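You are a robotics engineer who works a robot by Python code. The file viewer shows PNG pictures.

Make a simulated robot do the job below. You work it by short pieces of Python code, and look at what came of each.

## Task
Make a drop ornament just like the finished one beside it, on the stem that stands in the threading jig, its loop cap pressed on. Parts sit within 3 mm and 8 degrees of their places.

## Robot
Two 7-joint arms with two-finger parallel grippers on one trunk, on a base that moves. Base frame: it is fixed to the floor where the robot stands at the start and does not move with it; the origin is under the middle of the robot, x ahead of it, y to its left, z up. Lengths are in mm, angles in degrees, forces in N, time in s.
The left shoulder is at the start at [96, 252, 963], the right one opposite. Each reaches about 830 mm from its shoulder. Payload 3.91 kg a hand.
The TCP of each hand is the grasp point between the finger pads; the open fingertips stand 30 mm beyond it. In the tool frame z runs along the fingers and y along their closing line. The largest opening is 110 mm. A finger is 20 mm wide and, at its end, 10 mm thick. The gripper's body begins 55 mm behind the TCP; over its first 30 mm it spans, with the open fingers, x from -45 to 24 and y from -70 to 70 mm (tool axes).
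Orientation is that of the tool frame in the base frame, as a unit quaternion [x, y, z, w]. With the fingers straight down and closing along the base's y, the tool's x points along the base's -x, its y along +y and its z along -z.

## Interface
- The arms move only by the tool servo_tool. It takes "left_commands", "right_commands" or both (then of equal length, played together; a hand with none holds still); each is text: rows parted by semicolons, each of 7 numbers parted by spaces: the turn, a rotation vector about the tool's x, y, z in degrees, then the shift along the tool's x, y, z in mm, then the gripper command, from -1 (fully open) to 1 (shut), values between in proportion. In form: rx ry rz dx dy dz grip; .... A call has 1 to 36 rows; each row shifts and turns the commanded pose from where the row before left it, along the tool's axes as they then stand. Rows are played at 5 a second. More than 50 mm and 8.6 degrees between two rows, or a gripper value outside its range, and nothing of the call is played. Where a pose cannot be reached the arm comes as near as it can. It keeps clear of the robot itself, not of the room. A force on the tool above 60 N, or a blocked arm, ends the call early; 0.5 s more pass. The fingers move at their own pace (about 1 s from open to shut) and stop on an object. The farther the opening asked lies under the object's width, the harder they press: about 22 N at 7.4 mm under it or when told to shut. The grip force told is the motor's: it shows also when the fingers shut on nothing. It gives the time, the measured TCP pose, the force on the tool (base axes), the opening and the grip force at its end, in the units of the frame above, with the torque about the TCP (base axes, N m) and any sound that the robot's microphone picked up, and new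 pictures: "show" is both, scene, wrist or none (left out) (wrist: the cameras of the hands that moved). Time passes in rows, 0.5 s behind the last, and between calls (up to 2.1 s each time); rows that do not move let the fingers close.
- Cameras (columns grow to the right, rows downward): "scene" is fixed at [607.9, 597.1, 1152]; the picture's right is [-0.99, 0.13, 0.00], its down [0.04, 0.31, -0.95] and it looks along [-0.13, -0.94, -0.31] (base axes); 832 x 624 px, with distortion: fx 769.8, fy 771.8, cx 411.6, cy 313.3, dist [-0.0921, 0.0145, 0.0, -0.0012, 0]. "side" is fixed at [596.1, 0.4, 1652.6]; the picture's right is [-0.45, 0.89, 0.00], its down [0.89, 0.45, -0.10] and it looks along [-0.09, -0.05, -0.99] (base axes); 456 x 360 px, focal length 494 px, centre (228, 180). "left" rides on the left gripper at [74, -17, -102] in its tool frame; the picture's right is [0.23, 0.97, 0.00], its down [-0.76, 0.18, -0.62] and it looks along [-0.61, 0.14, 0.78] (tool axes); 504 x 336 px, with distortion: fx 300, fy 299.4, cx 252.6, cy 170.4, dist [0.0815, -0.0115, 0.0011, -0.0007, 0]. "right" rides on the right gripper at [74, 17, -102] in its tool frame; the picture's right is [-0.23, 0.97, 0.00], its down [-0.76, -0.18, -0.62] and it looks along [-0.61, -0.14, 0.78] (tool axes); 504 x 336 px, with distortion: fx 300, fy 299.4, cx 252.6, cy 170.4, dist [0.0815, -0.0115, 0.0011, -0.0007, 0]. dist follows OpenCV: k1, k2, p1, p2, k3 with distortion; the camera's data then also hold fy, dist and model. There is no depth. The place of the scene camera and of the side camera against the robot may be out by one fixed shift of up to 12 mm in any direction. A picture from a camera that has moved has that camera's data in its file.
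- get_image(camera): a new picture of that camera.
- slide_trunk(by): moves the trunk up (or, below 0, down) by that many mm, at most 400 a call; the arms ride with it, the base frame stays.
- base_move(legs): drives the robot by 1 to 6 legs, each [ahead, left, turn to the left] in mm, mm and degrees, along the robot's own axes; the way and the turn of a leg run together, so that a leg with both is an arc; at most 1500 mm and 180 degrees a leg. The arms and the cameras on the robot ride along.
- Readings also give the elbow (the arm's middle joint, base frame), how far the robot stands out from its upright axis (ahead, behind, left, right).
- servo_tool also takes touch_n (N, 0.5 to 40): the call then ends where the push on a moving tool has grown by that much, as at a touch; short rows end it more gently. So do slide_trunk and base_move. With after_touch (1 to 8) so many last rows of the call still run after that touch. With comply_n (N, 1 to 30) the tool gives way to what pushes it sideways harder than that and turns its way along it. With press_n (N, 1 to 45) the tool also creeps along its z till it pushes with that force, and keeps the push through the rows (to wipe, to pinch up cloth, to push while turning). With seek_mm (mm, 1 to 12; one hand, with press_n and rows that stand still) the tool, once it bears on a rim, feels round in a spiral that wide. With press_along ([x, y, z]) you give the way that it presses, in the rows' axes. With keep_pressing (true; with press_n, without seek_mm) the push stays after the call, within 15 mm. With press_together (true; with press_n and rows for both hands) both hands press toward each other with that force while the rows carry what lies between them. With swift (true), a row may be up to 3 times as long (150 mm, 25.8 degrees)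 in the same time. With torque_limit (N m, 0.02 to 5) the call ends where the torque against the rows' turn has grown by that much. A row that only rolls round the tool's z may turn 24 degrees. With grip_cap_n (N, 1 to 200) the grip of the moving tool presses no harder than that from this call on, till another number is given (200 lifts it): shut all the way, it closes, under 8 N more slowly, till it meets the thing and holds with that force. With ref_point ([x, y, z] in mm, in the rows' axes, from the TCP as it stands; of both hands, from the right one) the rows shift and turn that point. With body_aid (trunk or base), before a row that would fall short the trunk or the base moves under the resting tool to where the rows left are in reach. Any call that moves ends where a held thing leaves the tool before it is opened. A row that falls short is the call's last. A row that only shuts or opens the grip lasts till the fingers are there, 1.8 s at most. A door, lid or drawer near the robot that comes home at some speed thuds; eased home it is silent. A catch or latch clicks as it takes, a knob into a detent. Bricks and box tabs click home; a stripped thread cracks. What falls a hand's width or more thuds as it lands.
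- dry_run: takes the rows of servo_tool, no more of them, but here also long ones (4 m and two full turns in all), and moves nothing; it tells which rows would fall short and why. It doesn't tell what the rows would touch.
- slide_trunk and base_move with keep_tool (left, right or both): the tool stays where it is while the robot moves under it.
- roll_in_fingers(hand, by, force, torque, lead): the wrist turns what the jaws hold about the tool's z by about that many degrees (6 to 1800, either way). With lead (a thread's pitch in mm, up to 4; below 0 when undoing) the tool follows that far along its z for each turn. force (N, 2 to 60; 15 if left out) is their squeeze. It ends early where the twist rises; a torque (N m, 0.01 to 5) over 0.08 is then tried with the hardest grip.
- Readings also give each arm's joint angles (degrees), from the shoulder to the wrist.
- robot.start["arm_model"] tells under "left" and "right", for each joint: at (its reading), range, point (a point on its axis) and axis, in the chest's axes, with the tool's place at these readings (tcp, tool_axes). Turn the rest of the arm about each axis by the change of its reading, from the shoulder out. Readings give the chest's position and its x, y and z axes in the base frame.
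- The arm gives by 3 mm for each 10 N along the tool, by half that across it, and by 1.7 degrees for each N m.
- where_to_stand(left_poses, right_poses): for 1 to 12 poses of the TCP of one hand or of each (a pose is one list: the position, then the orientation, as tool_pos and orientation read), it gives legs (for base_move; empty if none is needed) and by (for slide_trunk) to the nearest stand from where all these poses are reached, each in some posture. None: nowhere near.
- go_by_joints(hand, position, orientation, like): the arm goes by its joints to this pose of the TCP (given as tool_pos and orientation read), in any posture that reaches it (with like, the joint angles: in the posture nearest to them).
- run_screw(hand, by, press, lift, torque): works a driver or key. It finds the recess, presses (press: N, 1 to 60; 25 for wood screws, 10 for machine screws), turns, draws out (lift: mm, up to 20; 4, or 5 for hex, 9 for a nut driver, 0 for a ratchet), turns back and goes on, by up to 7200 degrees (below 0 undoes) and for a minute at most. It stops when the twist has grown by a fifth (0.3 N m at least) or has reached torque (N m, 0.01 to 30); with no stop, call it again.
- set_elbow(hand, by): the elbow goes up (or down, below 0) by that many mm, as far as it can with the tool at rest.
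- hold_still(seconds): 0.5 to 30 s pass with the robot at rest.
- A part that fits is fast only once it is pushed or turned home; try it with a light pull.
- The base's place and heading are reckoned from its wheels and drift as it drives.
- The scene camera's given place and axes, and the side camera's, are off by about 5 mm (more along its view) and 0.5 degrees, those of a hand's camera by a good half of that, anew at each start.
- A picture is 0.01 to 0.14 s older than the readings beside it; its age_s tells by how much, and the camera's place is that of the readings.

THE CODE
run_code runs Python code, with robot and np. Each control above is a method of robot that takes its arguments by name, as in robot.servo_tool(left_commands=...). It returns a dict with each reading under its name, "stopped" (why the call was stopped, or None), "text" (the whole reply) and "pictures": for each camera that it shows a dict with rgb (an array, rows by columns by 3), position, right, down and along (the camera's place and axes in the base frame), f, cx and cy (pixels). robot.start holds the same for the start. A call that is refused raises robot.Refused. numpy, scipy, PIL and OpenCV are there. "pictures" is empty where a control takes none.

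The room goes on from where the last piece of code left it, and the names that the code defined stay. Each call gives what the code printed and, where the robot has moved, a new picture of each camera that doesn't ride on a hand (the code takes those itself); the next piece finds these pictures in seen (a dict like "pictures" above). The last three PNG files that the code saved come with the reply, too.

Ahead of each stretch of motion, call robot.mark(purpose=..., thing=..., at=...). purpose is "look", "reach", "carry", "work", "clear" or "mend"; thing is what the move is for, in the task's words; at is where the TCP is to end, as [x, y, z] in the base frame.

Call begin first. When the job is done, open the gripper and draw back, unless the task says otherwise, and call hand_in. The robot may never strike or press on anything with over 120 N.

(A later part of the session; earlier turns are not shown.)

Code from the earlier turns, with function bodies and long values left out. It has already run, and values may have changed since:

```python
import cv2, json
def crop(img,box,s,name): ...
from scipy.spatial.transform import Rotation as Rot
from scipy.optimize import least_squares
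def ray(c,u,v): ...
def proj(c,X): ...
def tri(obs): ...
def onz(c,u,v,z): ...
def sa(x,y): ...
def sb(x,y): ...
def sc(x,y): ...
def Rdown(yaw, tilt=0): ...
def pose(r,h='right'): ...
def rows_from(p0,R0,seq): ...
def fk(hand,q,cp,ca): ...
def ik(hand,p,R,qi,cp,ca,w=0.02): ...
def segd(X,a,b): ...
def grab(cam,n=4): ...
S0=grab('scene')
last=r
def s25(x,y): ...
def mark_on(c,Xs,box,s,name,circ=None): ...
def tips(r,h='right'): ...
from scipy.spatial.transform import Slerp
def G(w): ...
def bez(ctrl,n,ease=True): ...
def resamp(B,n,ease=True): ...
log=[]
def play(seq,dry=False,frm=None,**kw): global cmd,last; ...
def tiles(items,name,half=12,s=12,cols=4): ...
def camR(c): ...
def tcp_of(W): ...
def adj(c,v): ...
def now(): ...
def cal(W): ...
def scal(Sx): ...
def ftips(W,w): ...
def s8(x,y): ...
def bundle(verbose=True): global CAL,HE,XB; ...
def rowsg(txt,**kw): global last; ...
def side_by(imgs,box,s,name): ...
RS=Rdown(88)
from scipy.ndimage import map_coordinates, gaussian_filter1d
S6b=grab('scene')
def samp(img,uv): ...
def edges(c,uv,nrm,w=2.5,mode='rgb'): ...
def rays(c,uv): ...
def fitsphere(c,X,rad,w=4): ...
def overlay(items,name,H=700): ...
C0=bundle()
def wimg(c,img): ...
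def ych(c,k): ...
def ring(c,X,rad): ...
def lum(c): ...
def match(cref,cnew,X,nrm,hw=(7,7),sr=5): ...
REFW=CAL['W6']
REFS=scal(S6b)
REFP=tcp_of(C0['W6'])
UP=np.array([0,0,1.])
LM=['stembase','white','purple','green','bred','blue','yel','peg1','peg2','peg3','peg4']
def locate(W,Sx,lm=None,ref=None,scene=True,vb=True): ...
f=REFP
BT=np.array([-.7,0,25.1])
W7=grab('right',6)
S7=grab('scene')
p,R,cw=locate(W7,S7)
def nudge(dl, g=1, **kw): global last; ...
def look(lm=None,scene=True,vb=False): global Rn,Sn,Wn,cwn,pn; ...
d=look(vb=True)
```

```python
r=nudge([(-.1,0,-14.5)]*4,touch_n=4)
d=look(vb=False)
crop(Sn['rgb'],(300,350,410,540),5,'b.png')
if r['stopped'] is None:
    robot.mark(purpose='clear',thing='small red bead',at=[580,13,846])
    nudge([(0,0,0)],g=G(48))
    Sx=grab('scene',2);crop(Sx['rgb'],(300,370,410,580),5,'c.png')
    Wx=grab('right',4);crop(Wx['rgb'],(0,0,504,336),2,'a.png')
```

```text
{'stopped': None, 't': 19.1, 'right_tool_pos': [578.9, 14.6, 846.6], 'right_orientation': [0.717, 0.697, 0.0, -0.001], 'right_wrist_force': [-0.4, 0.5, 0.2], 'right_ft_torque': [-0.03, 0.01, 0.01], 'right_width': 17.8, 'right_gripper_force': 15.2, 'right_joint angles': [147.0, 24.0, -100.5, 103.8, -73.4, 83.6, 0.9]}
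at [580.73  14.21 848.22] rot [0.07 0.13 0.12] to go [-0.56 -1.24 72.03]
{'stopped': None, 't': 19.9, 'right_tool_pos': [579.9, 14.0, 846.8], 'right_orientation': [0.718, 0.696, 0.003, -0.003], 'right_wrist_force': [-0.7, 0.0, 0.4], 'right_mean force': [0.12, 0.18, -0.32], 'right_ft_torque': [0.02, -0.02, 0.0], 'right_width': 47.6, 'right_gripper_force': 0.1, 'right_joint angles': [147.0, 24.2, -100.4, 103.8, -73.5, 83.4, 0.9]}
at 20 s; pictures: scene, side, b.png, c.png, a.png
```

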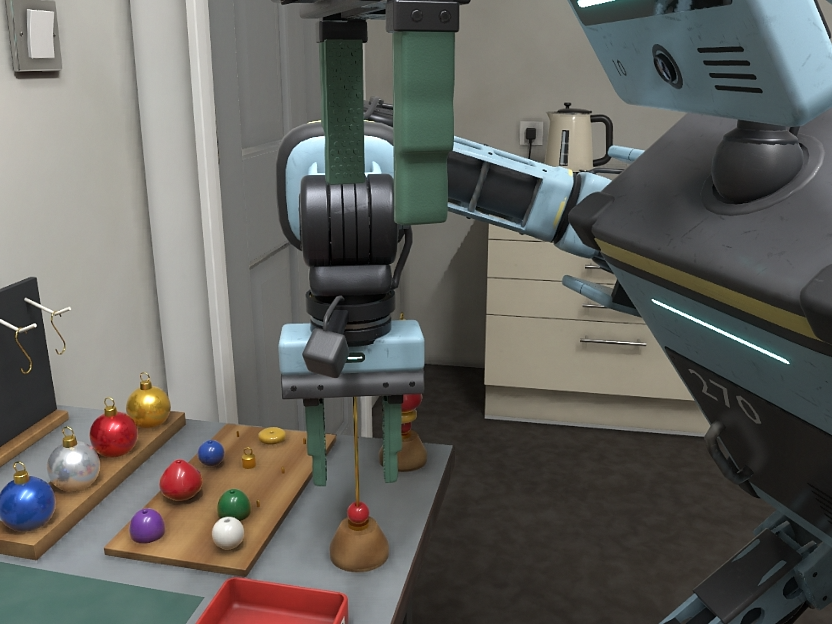

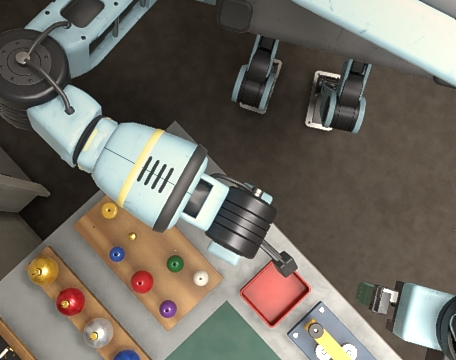

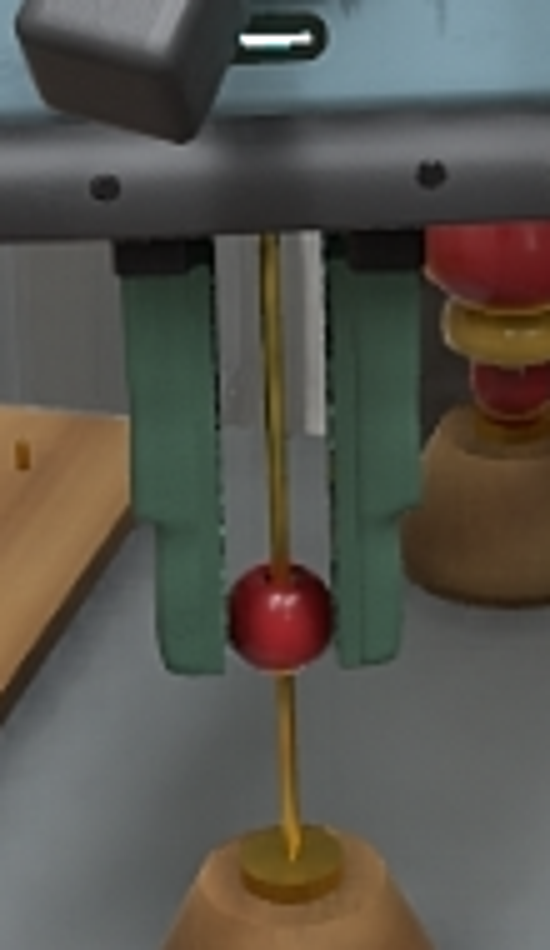

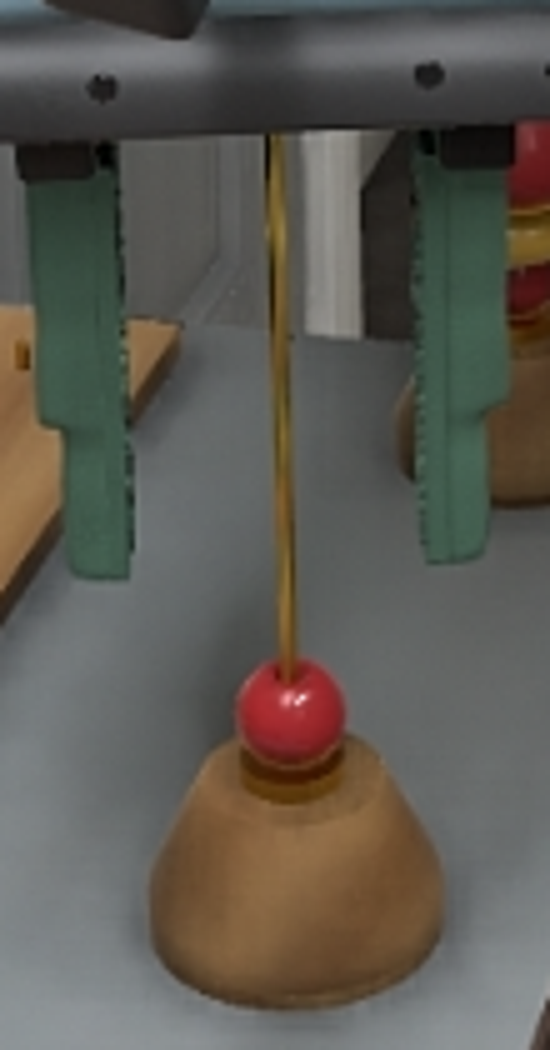

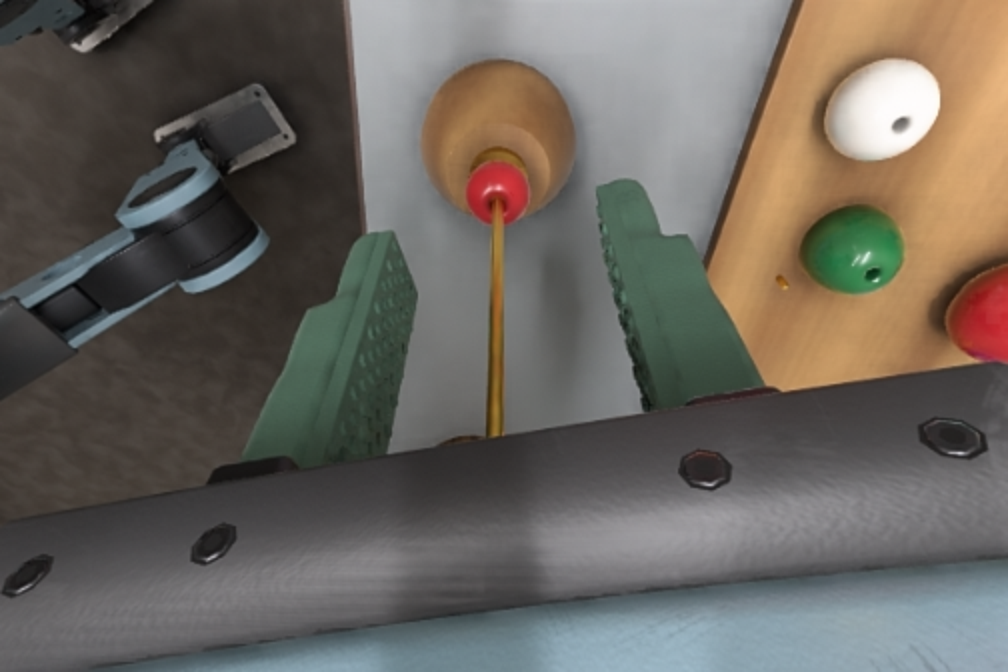

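```python
LM.remove('stembase')
d=look()
f=(pn,Rn);tgt=np.array([663.06,-203.8,790])
robot.mark(purpose='reach',thing='yellow disc bead',at=[663,-204,780])
n=12
Pp=bez([pn,pn+(-3,-35,45),(640,-55,905),(670,-130,890),(663,-204,880),(663,-204,840),tgt],n);print(Pp)
seq=[(Pp[i],RS,G(48 if i<4 else 42)) for i in range(n)]
play(seq,frm=f)
Wn=grab('right',6);Sn=grab('scene',3)
mark_on(cal(Wn),list(XB.values()),(0,0,504,336),2.5,'a.png')
mark_on(scal(Sn),list(XB.values())+ftips(Wn,42),(220,390,330,480),8,'b.png')
```

```text
at [581.29  13.81 847.82] rot [ 0.3  -0.06  0.16] to go [-1.21 -0.94 72.43]
[[ 581.98    5.51  857.71]
 [ 587.79   -8.44  870.58]
 [ 600.07  -27.72  881.71]
 [ 615.97  -51.82  888.41]
 [ 631.97  -79.97  890.24]
 [ 645.54 -110.83  887.4 ]
 [ 655.36 -142.29  879.82]
 [ 661.02 -171.28  866.55]
 [ 663.01 -192.63  846.36]
 [ 663.12 -201.88  822.78]
 [ 663.06 -203.73  802.96]
 [ 663.06 -203.8   790.  ]]
t 22.8 stopped None pos [ 660.2 -204.8  785.5] err [-2.86 -1.   -4.5 ] rot err [0.   0.   0.06]
{'right_orientation': [0.719, 0.695, 0.0, 0.0], 'right_wrist_force': [-0.1, 0.0, -0.2], 'right_ft_torque': [0.01, 0.01, 0.0], 'right_width': 41.9, 'right_gripper_force': 0.0, 'right_joint angles': [141.5, 55.7, -105.5, 106.3, -83.7, 83.9, -26.9], 'right_elbow': [486.7, -459.4, 1004.1], "right joints allow a turn about the tool's z of": [200.0, -140.0], 'robot x, y, heading': [86.1, -21.6, 12.1], 'chest position': [163.1, -5.0, 974.4]}
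at 23 s; pictures: scene, side, a.png, b.png
```

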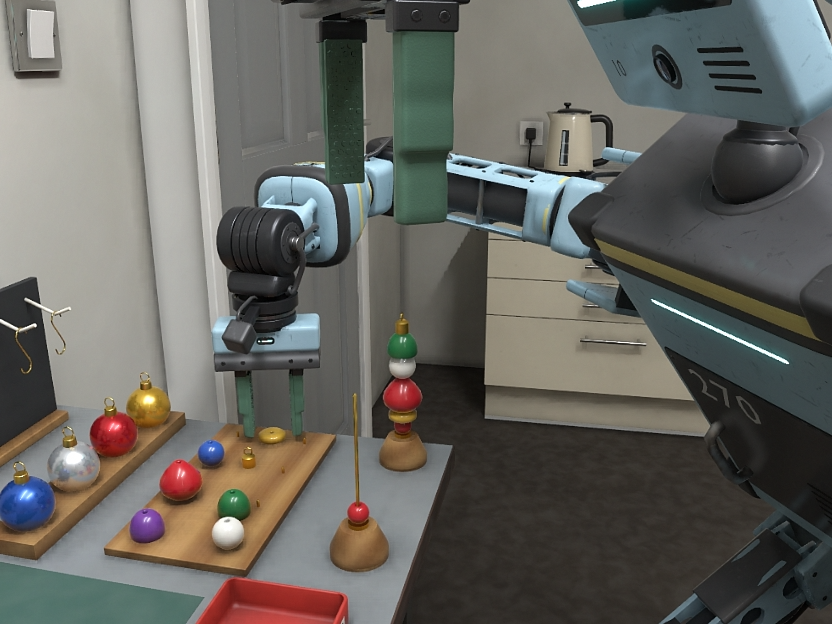

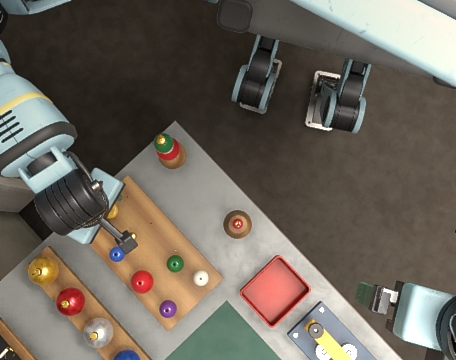

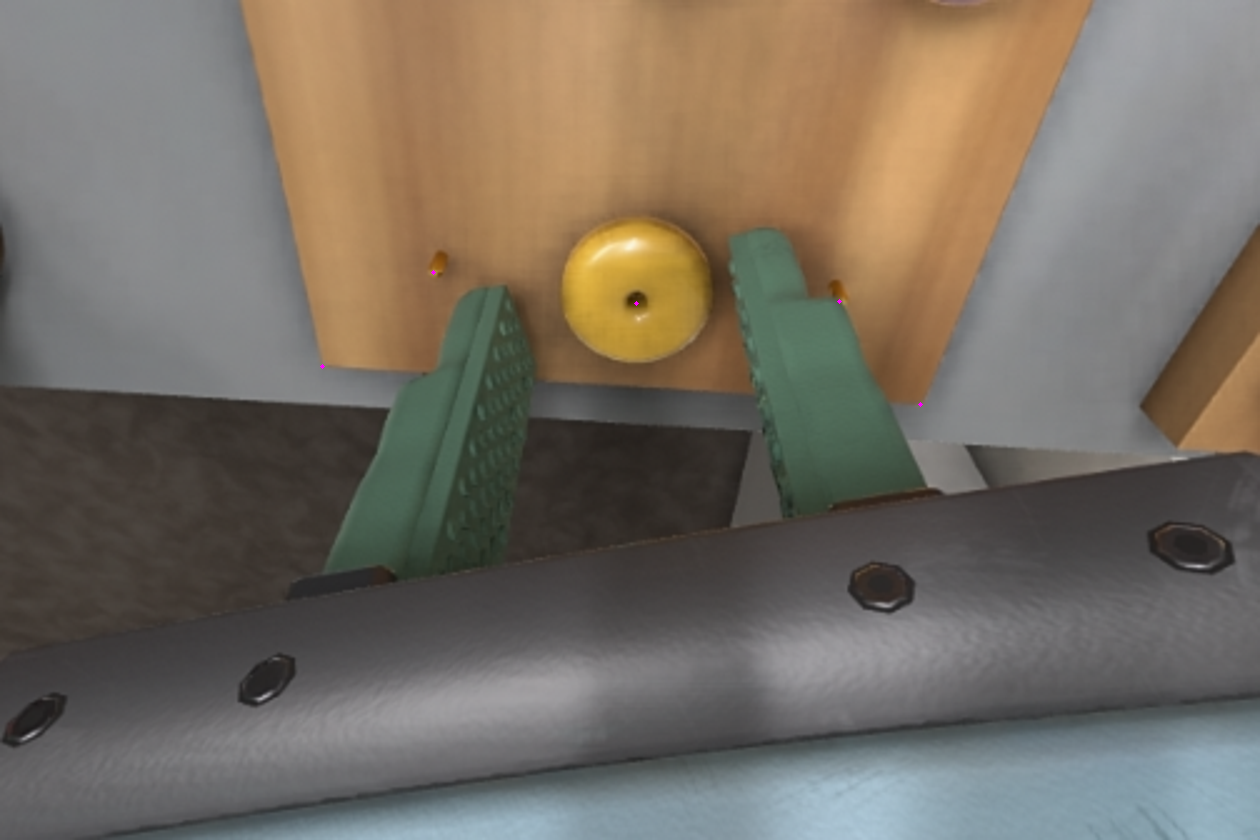

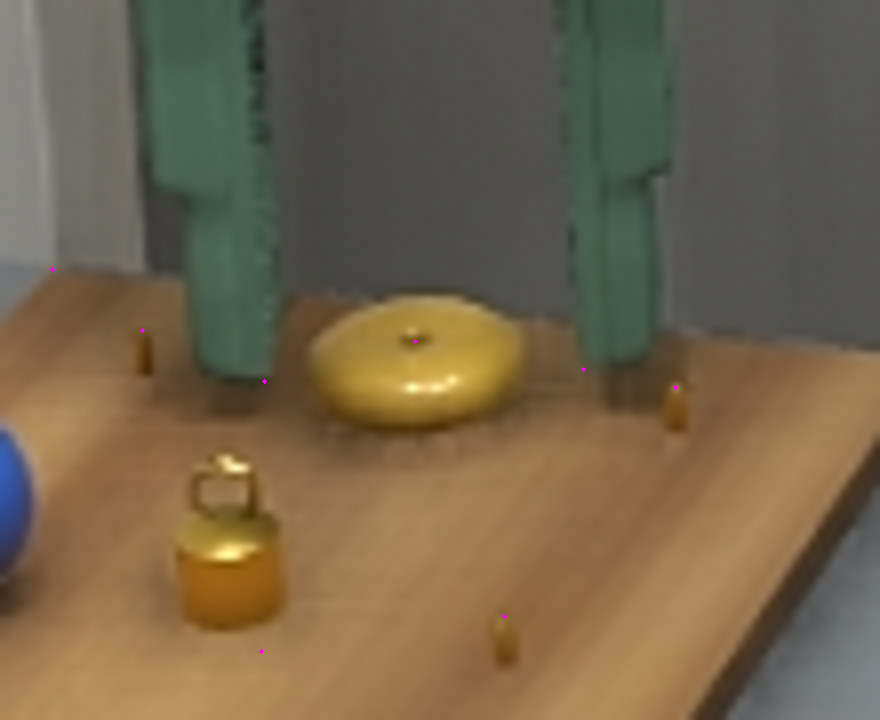

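```python
def locate_m(W,Sx,wob,fob=(),w=None,rail=True):
    cs=scal(Sx);so=[]
    if rail:
        p,R=tcp_of(W);dR=R*REFP[1].inv()
        cr=dict(REFS);cr['position']=p+dR.apply(REFS['position']-REFP[0])
        for k in('right','down','along'):cr[k]=dR.apply(REFS[k])
        for q in [(24,-24,-63),(24,24,-63)]:
            m=match(cr,cs,p+R.apply(q),R.apply([1,0,0]),hw=(6,5),sr=5)
            if m and m[1]>.8:so.append((q,*m))
    def f(v):
        c0=adj(W,v);c=cal(c0);p,R=tcp_of(c0)
        return np.concatenate([(proj(c,XB[k])-uv)/.4 for k,uv in wob.items()]+[(proj(cs,p+R.apply([9.73,s*(w/2+.9),29.8]))-uv)/.4 for s,uv in fob]+[(proj(cs,p+R.apply(q))-uv)/.4 for q,uv,_ in so]+[v/([1]*3+[.1]*3)])
    s=least_squares(f,np.zeros(6),loss='soft_l1');p,R=tcp_of(adj(W,s.x));print(len(so),np.round(s.fun,1),'\nlocated',p,(R*RS.inv()).as_rotvec(degrees=True))
    return p,R,cal(adj(W,s.x))
def cr_(box,s,x,y):return np.array([box[0]+x/s-.5,box[1]+y/s-.5])
wob={'yel':s25(636.5,301),'peg1':s25(434.5,272),'boardc1':s25(323,366),'boardc4':s25(922,405)}
fob=[(-1,cr_((220,390),8,582,365)),(1,cr_((220,390),8,268,380))]
tiles([(Wn,uv,k) for k,uv in wob.items()]+[(Sn,uv,str(s)) for s,uv in fob],'a.png',cols=3)
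pn,Rn,cwn=locate_m(Wn,Sn,wob,fob,41.9)
print(Rn.inv().apply(XB['yel']-pn),XB['yel']-pn)
Wy,Sy=Wn,Sn
```

```text
2 [ 0.6  1.9 -0.2 -0.2  0.2 -0.6 -0.5 -1.7  0.6  0.9 -0.3 -0.1 -0.4  0.7
 -0.3  0.2 -0.2  0.2 -0.   0.5 -0.  -0. ] 
located [ 660.94 -204.16  786.47] [ 0.12 -0.09  0.01]
[ 0.36  2.07 29.32] [  2.13   0.34 -29.32]
at 23 s; pictures: a.png
```

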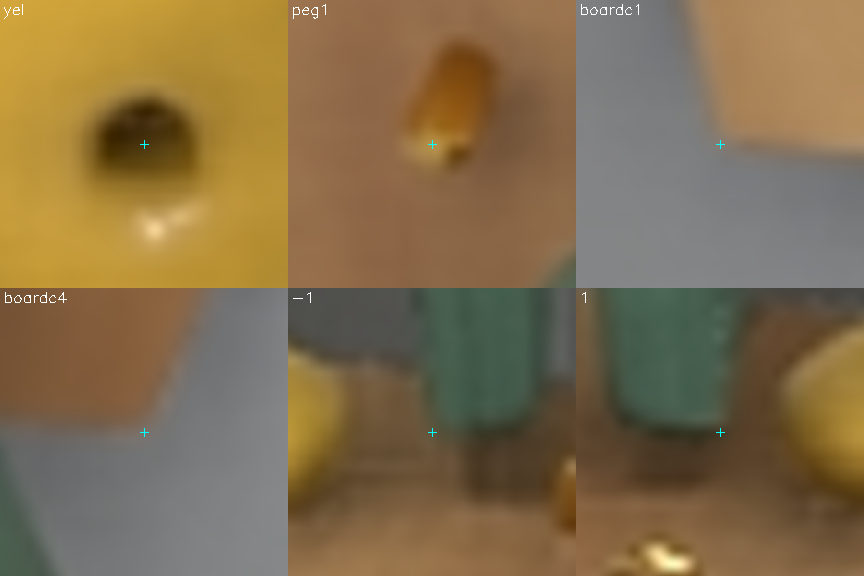

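```python
def track(W0_,c0,p0,R0,S0_,W,Sx,keys,rail=((24,-24,-63),(24,24,-63),(24,0,-86)),vb=False):
    # locate relative to a nearby located view
    v=np.zeros(6);cs=scal(Sx);rs=scal(S0_)
    for it in range(2):
        c=cal(adj(W,v));ob=[];so=[]
        for k in keys:
            m=match(c0,c,XB[k],UP,hw=(8,8),sr=8 if it==0 else 2)
            if m and m[1]>.8:ob.append((k,*m))
        p,R=tcp_of(adj(W,v));dR=R*R0.inv()
        cr=dict(rs);cr['position']=p+dR.apply(rs['position']-p0)
        for k in('right','down','along'):cr[k]=dR.apply(rs[k])
        for q in rail:
            m=match(cr,cs,p+R.apply(q),R.apply([1,0,0]),hw=(9,7),sr=5)
            if m and m[1]>.85:so.append((q,*m))
        def f(v):
            cc=adj(W,v);c=cal(cc);p,R=tcp_of(cc)
            return np.concatenate([(proj(c,XB[k])-uv)/.25 for k,uv,_ in ob]+[(proj(cs,p+R.apply(q))-uv)/.15 for q,uv,_ in so]+[v/([1]*3+[.1]*3)])
        s=least_squares(f,v,loss='soft_l1');v=s.x
    p,R=tcp_of(adj(W,v))
    print([(k,round(q,2)) for k,_,q in ob],len(so),'maxres %.1f'%np.abs(s.fun[:-6]).max(),'\nlocated',p,'rot',(R*RS.inv()).as_rotvec(degrees=True))
    return p,R,cal(adj(W,v))
def relook(keys,**kw):
    global Wn,Sn,pn,Rn,cwn
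    W=grab('right',6);Sx=grab('scene',3)
    pn,Rn,cwn=track(Wn,cwn,pn,Rn,Sn,W,Sx,keys,**kw);Wn,Sn=W,Sx
nudge([(1.2,.3,-2.7),(.5,0,-2.5),(0,0,-1.5)],g=G(42),touch_n=3)
relook(['yel','peg1','boardc1','boardc4'])
print(Rn.inv().apply(XB['yel']-pn))
crop(Wn['rgb'],(150,60,350,200),6,'a.png');crop(Sn['rgb'],(220,400,330,470),9,'b.png')
```

```text
{'stopped': None, 't': 23.8, 'right_tool_pos': [661.3, -203.5, 777.5], 'right_orientation': [0.719, 0.695, 0.001, 0.001], 'right_wrist_force': [0.0, 0.7, -0.2], 'right_ft_torque': [0.0, 0.01, 0.0], 'right_width': 41.9, 'right_gripper_force': 0.1, 'right_joint angles': [140.7, 55.5, -105.7, 106.1, -84.4, 83.2, -27.0]}
[('yel', 0.99), ('peg1', 0.89), ('boardc1', 0.97), ('boardc4', 0.98)] 3 maxres 1.2 
located [ 661.81 -203.94  779.03] rot [ 0.04 -0.17 -0.11]
[ 0.16  1.18 21.88]
at 24 s; pictures: scene, side, a.png, b.png
```

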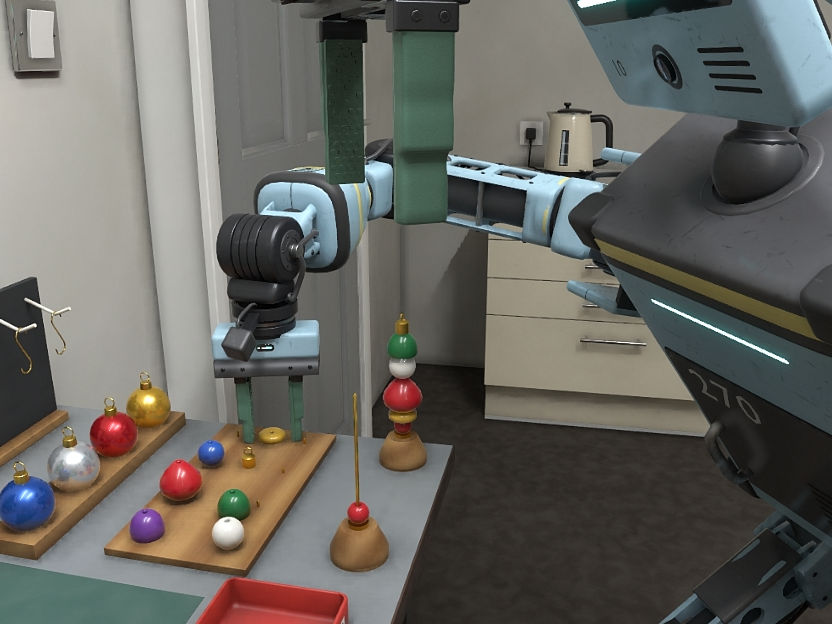

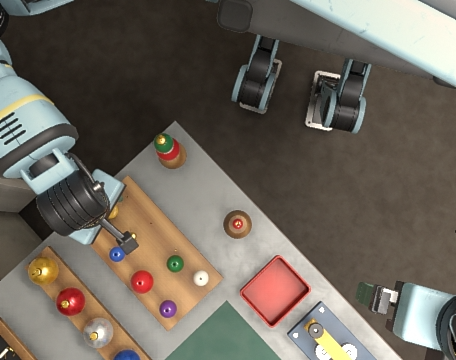

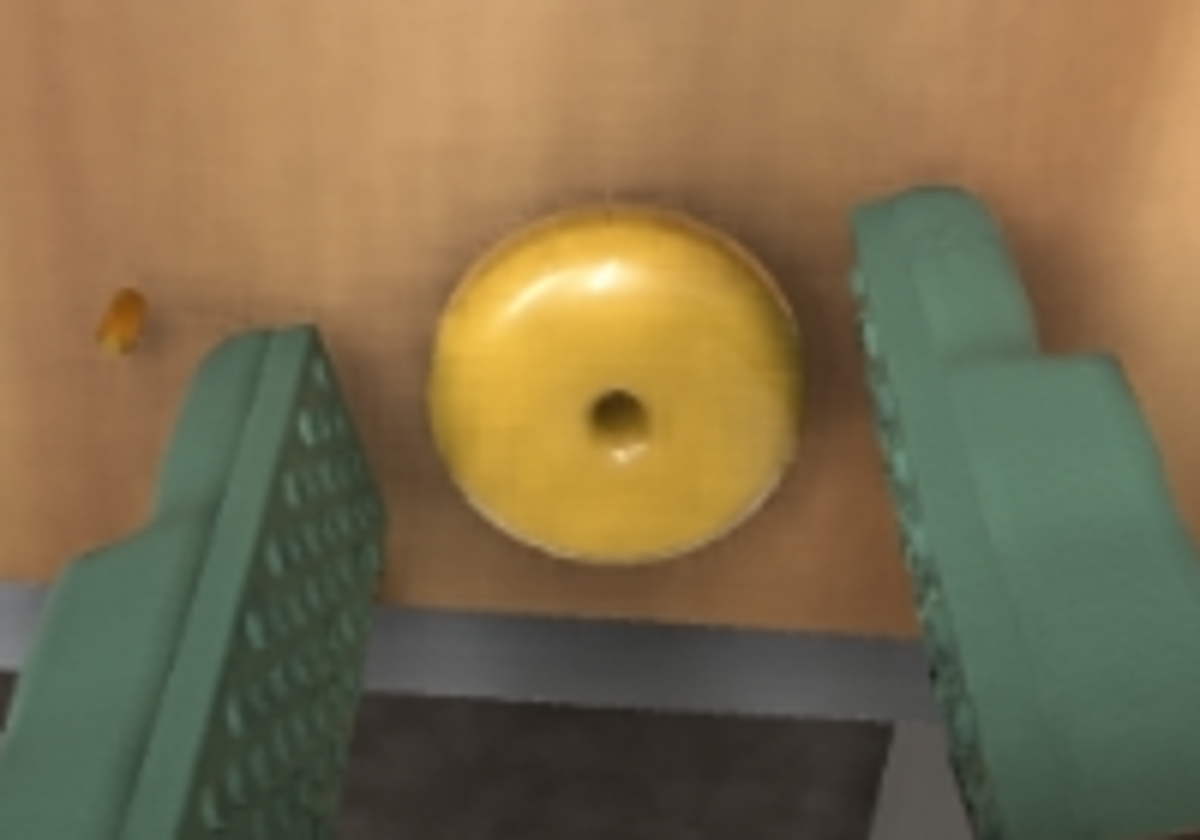

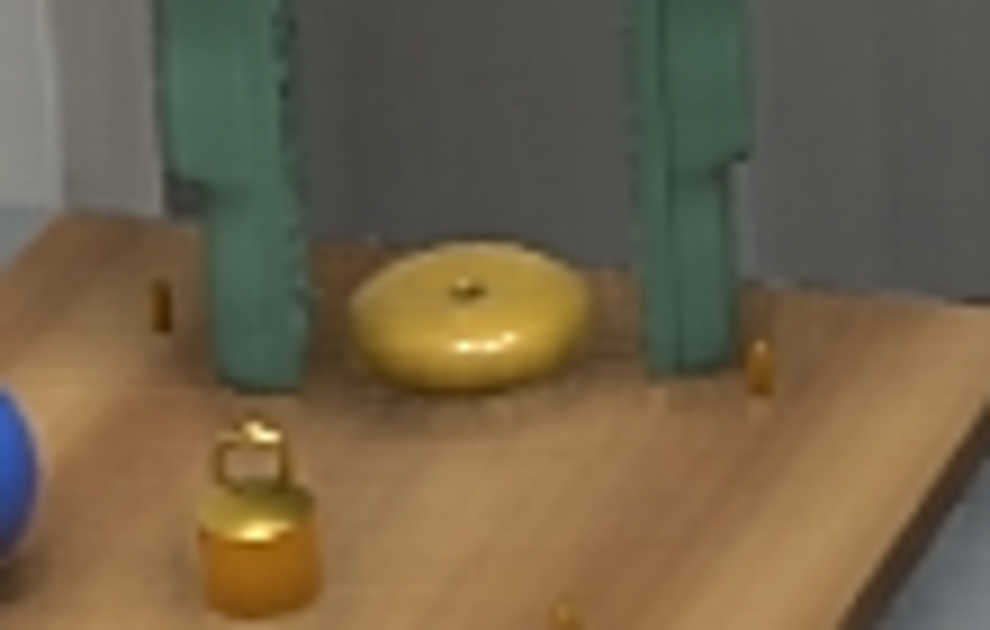

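```python
Wg0=Wn;pg=(pn,Rn)
r=nudge([(0,0,0)],g=1)
Wg=grab('right',4);Sg=grab('scene',2)
side_by([Wg0,Wg],(195,75,310,175),6,'a.png')
def carry(ctrl,n,hover,R1,tail=(5,2.5),rot=None):
    top=np.array(hover,float)+(0,0,sum(tail))
    Pp=list(bez([pn]+[np.array(c,float) for c in ctrl]+[top],n));z=0
    for t in tail:z+=t;Pp.append(top-(0,0,z))
    sl=Slerp([0,1],Rot.concatenate([Rn,R1]));a,b=rot or (1,n-1)
    return [(p,sl(np.clip((i+1-a)/(b-a),0,1)),1) for i,p in enumerate(Pp)]
if 26<r['right_width']<31:
    robot.mark(purpose='carry',thing='yellow disc bead',at=[580,12,846])
    seq=carry([pn+(0,0,90),(675,-130,950),(610,-15,965)],11,(580.1,12.2,938),RS);print(np.array([s[0] for s in seq]))
    play(seq,frm=(pn,Rn))
    BT=np.array([0.1,0,25.8]);LM.remove('yel')
    d=look(vb=True)
    crop(Sn['rgb'],(315,345,395,425),10,'b.png')
    mark_on(cwn,[pn+Rn.apply(BT)-(0,0,z) for z in [-3.9]+list(range(20,140,10))],(180,0,320,170),6,'c.png')
```

```text
{'stopped': None, 't': 24.8, 'right_tool_pos': [661.5, -203.3, 777.8], 'right_orientation': [0.718, 0.696, 0.001, 0.001], 'right_wrist_force': [-0.1, 0.1, 0.9], 'right_mean force': [0.28, 0.16, -0.17], 'right_ft_torque': [0.0, 0.0, 0.03], 'right_width': 29.2, 'right_gripper_force': 14.1, 'right_joint angles': [140.7, 55.5, -105.6, 106.1, -84.4, 83.2, -27.0]}
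[[ 661.93 -203.12  794.48]
 [ 662.32 -198.62  818.2 ]
 [ 662.38 -187.48  847.01]
 [ 660.7  -168.14  876.97]
 [ 655.74 -141.27  904.22]
 [ 646.78 -109.49  926.02]
 [ 634.23  -76.26  941.16]
 [ 619.37  -44.91  949.65]
 [ 603.95  -18.26  952.23]
 [ 590.03    1.34  950.12]
 [ 580.1    12.2   945.5 ]
 [ 580.1    12.2   940.5 ]
 [ 580.1    12.2   938.  ]]
t 27.9 stopped None pos [581.3  11.8 936.6] err [ 1.2 -0.4 -1.4] rot err [-0.07  0.41  0.06]
{'right_orientation': [0.719, 0.695, -0.003, -0.002], 'right_wrist_force': [-0.1, -1.0, 0.0], 'right_ft_torque': [0.0, 0.0, 0.03], 'right_width': 29.2, 'right_gripper_force': 14.0, 'right_joint angles': [154.3, 23.3, -95.2, 97.4, -64.8, 92.5, -2.6], 'right_elbow': [534.4, -289.4, 1101.6], "right joints allow a turn about the tool's z of": [180.0, -170.0], 'robot x, y, heading': [86.1, -21.6, 12.1], 'chest position': [163.6, -4.0, 975.3]}
[('white', 0.99), ('purple', 0.99), ('green', 0.98), ('bred', 0.99), ('blue', 0.98), ('peg3', 0.91), ('peg4', 0.97), ((24, -38, -63), 0.99), ((24, 38, -63), 0.99), ((24, 0, -86), 0.92)] res [ 0.7 -0.6  0.   0.4  0.6 -1.2 -0.5 -0.  -0.2 -0.1 -1.5  2.1  0.2  0.3
  0.6 -0.2 -0.  -0.1 -0.4  0.4  1.   0.9 -0.8 -0.  -1.   0.5]
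located [582.26  11.89 939.5 ] rot [-0.05  0.37 -0.01]
at [582.26  11.89 939.5 ] rot [-0.05  0.37 -0.01] to go [ -2.     0.34 -18.56]
at 28 s; pictures: scene, side, a.png, b.png, c.png
```

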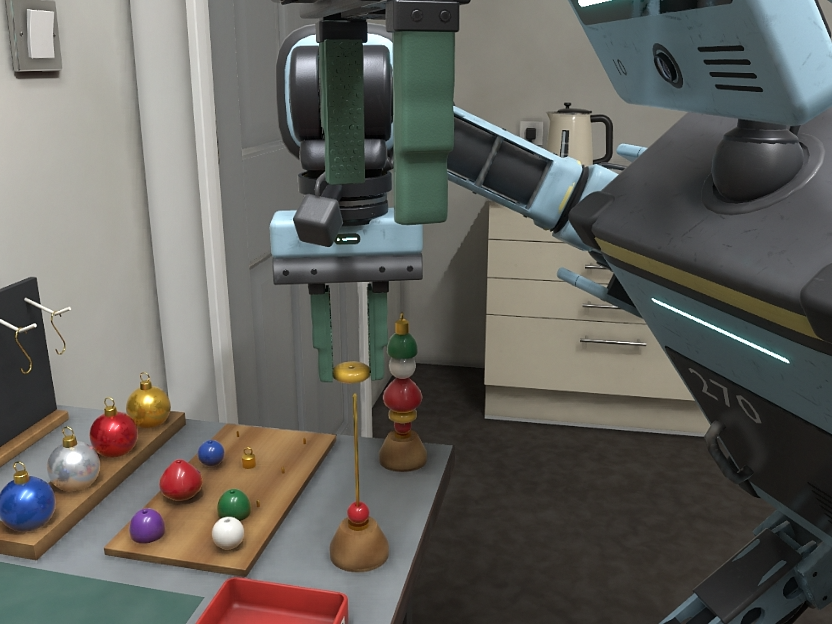

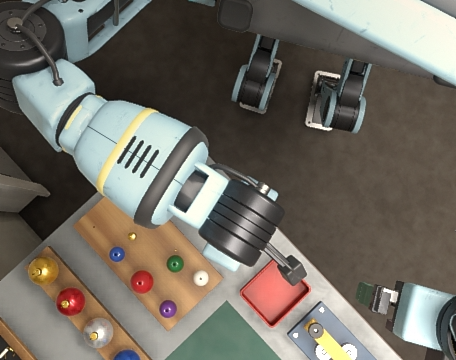

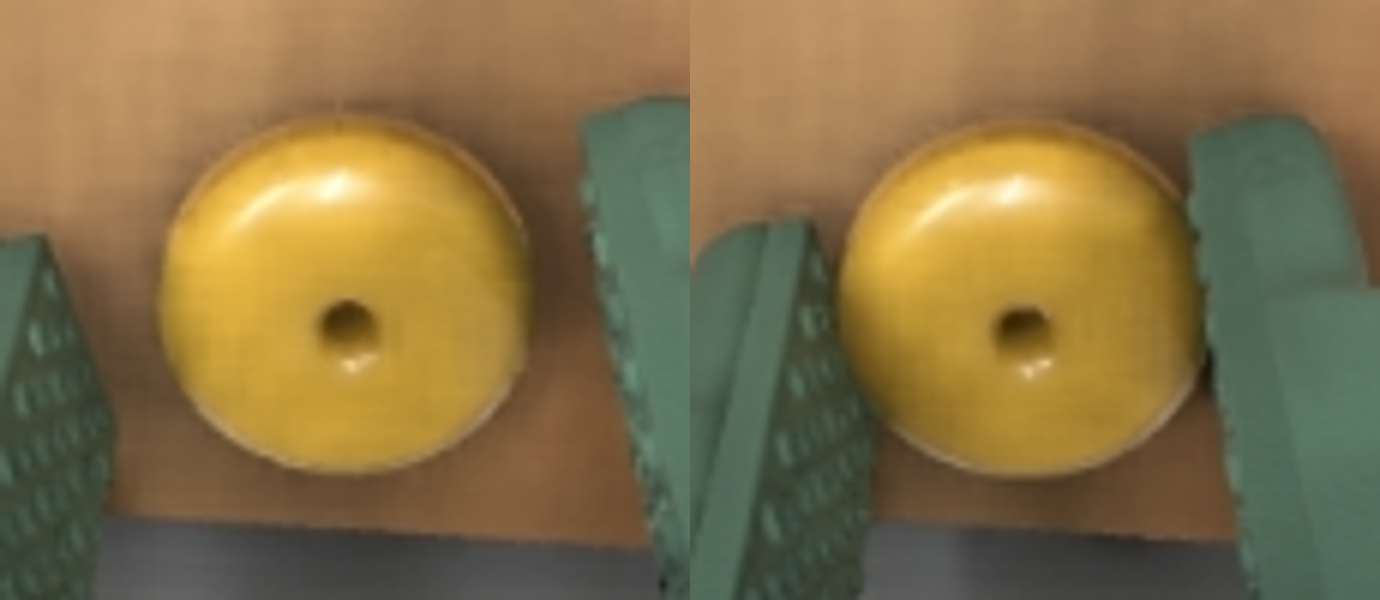

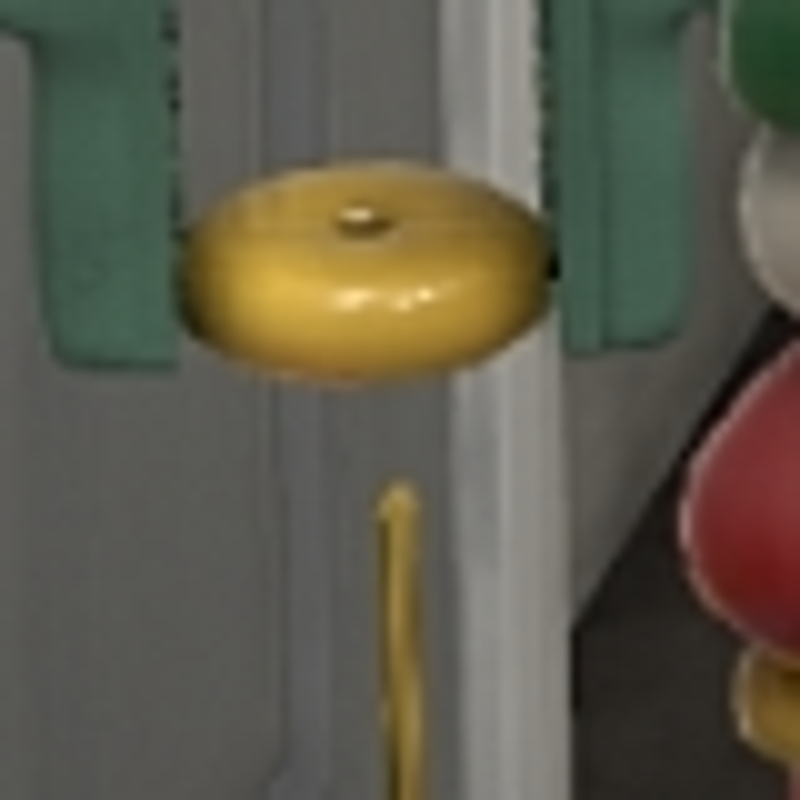

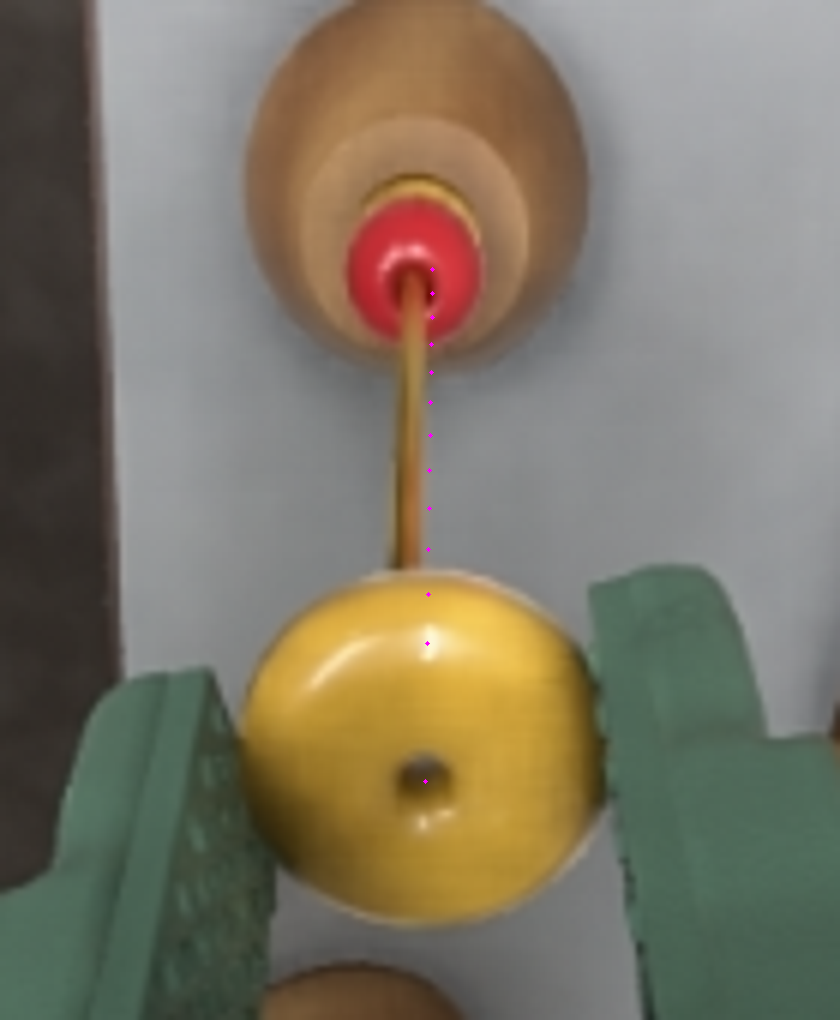

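```python
def seat(c,p,R,uv,z):
    o,r=ray(c,*uv);o=R.inv().apply(o-p);r=R.inv().apply(r);return o+r*(z-o[2])/r[2]
def revsil(c,p,R,base,prof,n=72):
    # outline of a convex body of revolution; base in tool frame, prof = [(r,h up)]
    th=np.linspace(0,2*np.pi,180,endpoint=False)
    Q=np.concatenate([np.stack([r*np.cos(th),r*np.sin(th),-h+0*th],1) for r,h in prof])+base
    uv=proj(c,p+R.apply(Q));a=np.linspace(0,2*np.pi,n,endpoint=False);N=np.stack([np.cos(a),np.sin(a)],1)
    return uv[(uv@N.T).argmax(0)],N
t=np.linspace(-np.pi/2,np.pi/2,15);prof=[(10.4+4.4*np.cos(a),4.4*np.sin(a)) for a in t]
for bx in(0.1,-.5):
    uv,N=revsil(cwn,pn,Rn,np.array([bx,0,25.8]),prof);print(bx,(uv.min(0)+.5-(180,0))*6,(uv.max(0)+.5-(180,0))*6)
    uv,N=revsil(scal(Sn),pn,Rn,np.array([bx,0,25.8]),prof);print(bx,(uv.min(0)+.5-(315,345))*10,(uv.max(0)+.5-(315,345))*10)
def stemcheck(Sx):
    m=match(REFS,scal(Sx),XB['stemtop']-(0,0,2),np.array([0,1.,0]),hw=(5,5),sr=3);print('stem tip shift px',m[0]-proj(REFS,XB['stemtop']-(0,0,2)),m[1])
stemcheck(Sn)
BT=np.array([-.2,0,25.8]);d=XB['stemtop']-(pn+Rn.apply(BT))
nudge([(-1.1,.3,-4),(-.4,.1,-4),(0,0,-2.5)])
d=look()
crop(Sn['rgb'],(315,345,395,425),10,'b.png')
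```

```text
0.1 [241.11 578.55] [608.51 916.08]
0.1 [182.54 166.98] [551.9  375.83]
-0.5 [243.29 585.75] [609.73 921.74]
-0.5 [182.54 164.29] [551.56 372.85]
stem tip shift px [0.12 0.12] 0.951611340045929
{'stopped': None, 't': 28.7, 'right_tool_pos': [578.3, 12.4, 928.7], 'right_orientation': [0.719, 0.695, -0.003, -0.002], 'right_wrist_force': [0.5, 0.6, 0.2], 'right_ft_torque': [0.03, -0.01, 0.02], 'right_width': 29.2, 'right_gripper_force': 14.1, 'right_joint angles': [153.6, 23.4, -95.5, 98.6, -65.5, 91.5, -1.8]}
at [579.91  12.61 930.07] rot [-0.05  0.38 -0.07] to go [ 0.36 -0.09 -9.13]
at 29 s; pictures: scene, side, b.png
```

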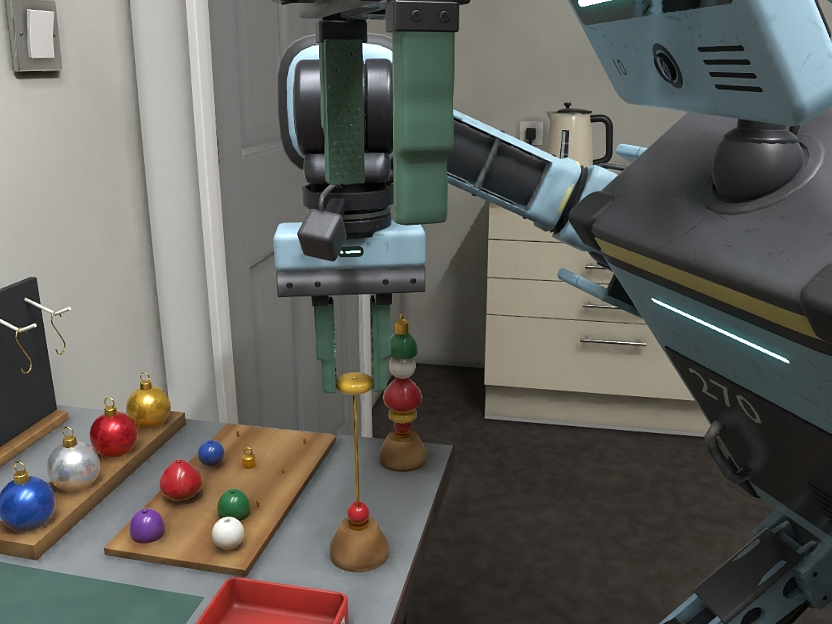

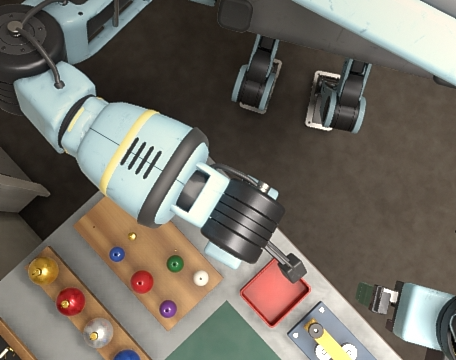

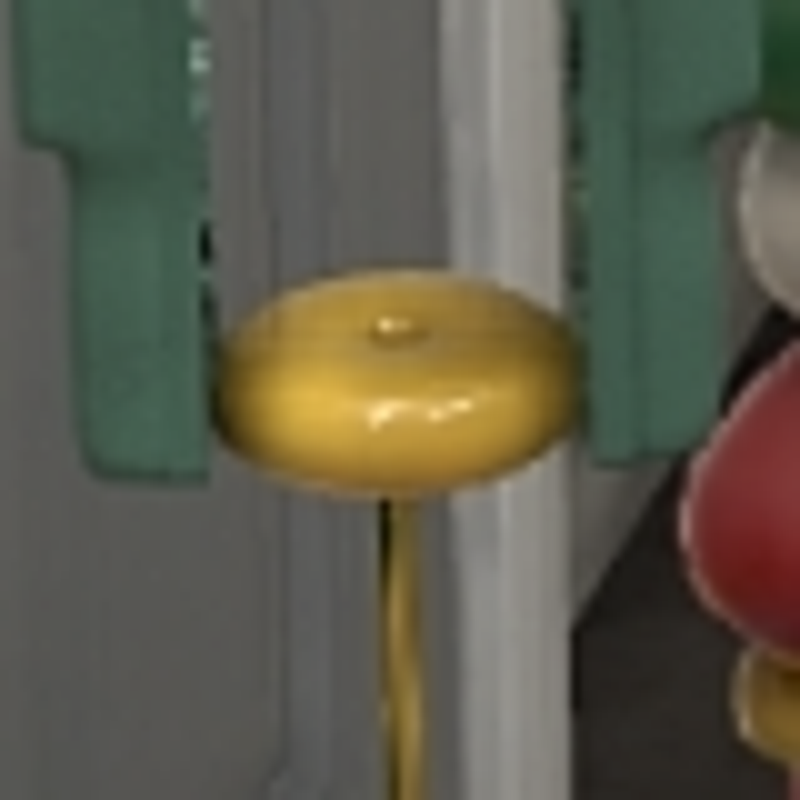

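```python
r=nudge([(0,0,-2.5),(0,0,-2.5),(0,0,-2.5),(0,0,-3),(0,0,-4.5)]+[(0,0,-17)]*4,touch_n=3)
d=look()
crop(Sn['rgb'],(300,370,410,580),5,'b.png');crop(Wn['rgb'],(180,20,320,230),5,'c.png')
```

```text
{'stopped': None, 't': 32.8, 'right_tool_pos': [578.3, 10.2, 846.5], 'right_orientation': [0.719, 0.695, -0.003, -0.002], 'right_wrist_force': [0.4, -0.8, 1.1], 'right_ft_torque': [0.02, -0.03, -0.01], 'right_width': 29.2, 'right_gripper_force': 14.1, 'right_joint angles': [147.3, 24.5, -100.7, 104.3, -72.9, 83.6, 1.0]}
at [579.16  10.36 847.68] rot [-0.08  0.43  0.02] to go [ 1.13  2.18 73.26]
at 33 s; pictures: scene, side, b.png, c.png
```

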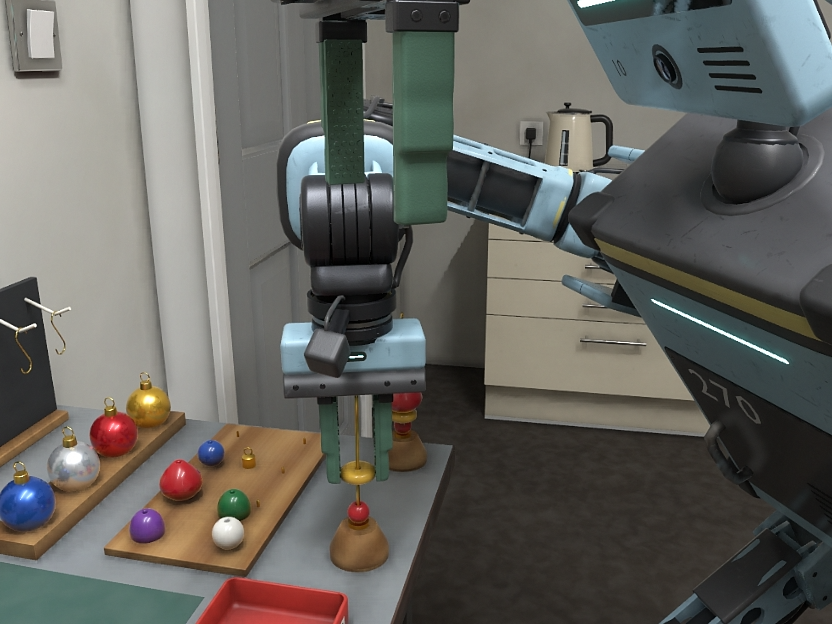

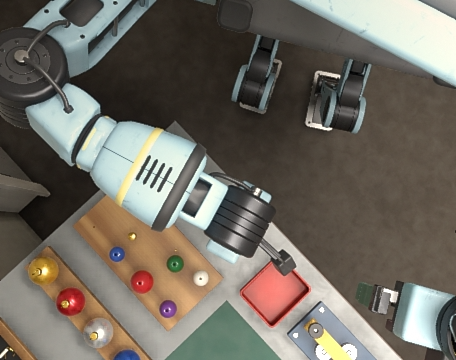

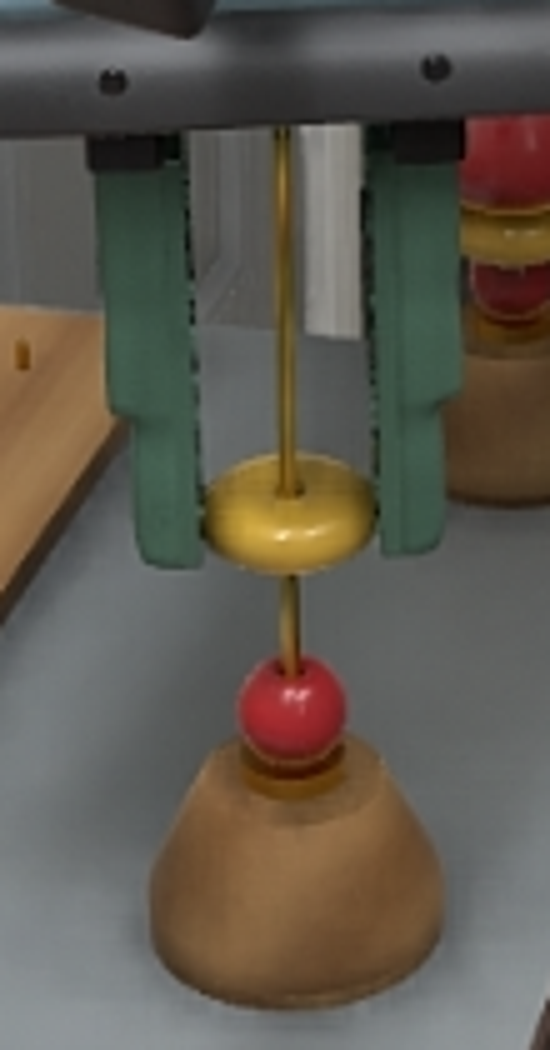

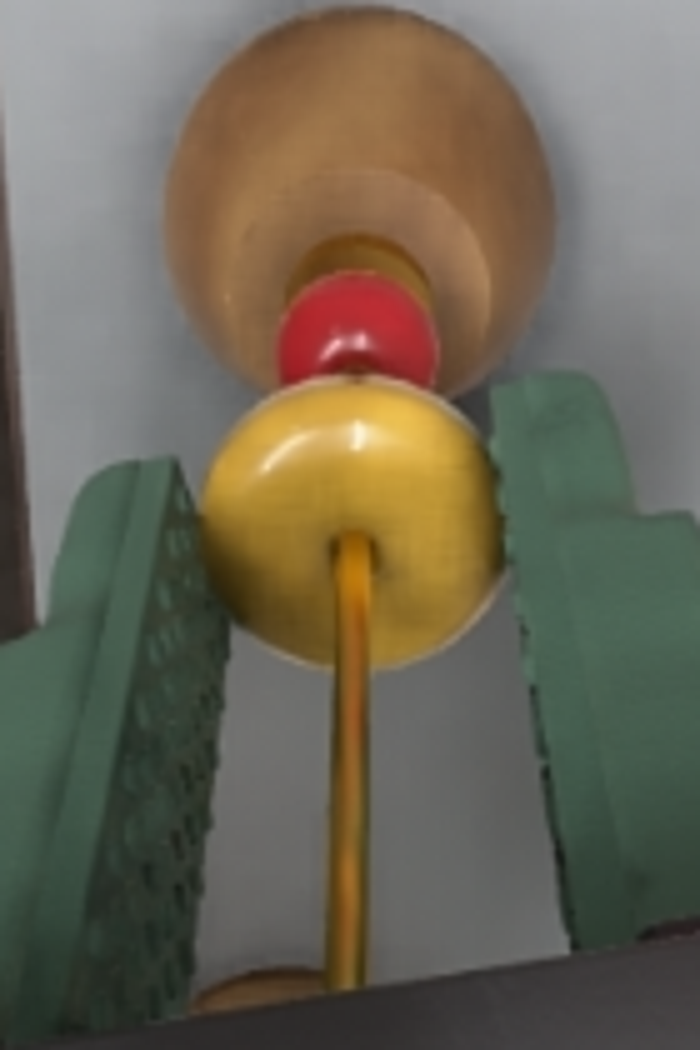

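```python
robot.mark(purpose='clear',thing='yellow disc bead',at=[579,10,848])
Sp=Sn
nudge([(0,0,0)],g=G(56))
d=look()
side_by([S0,Sp,Sn],(315,380,400,580),5,'b.png');crop(Wn['rgb'],(0,0,504,336),2,'a.png')
# onion profile from the model and loose bead
crop(Sn['rgb'],(150,450,260,560),9,'c.png')
```

```text
{'stopped': None, 't': 33.3, 'right_tool_pos': [578.3, 10.2, 846.5], 'right_orientation': [0.719, 0.695, -0.003, -0.002], 'right_wrist_force': [-0.1, -0.4, 0.2], 'right_mean force': [-0.1, -0.15, 0.05], 'right_ft_torque': [0.04, 0.01, 0.0], 'right_width': 56.0, 'right_gripper_force': 0.0, 'right_joint angles': [147.3, 24.5, -100.8, 104.3, -72.9, 83.6, 0.9]}
at [579.15  10.25 847.42] rot [-0.1   0.41  0.04] to go [ 1.13  2.29 73.52]
at 33 s; pictures: scene, side, b.png, a.png, c.png
```

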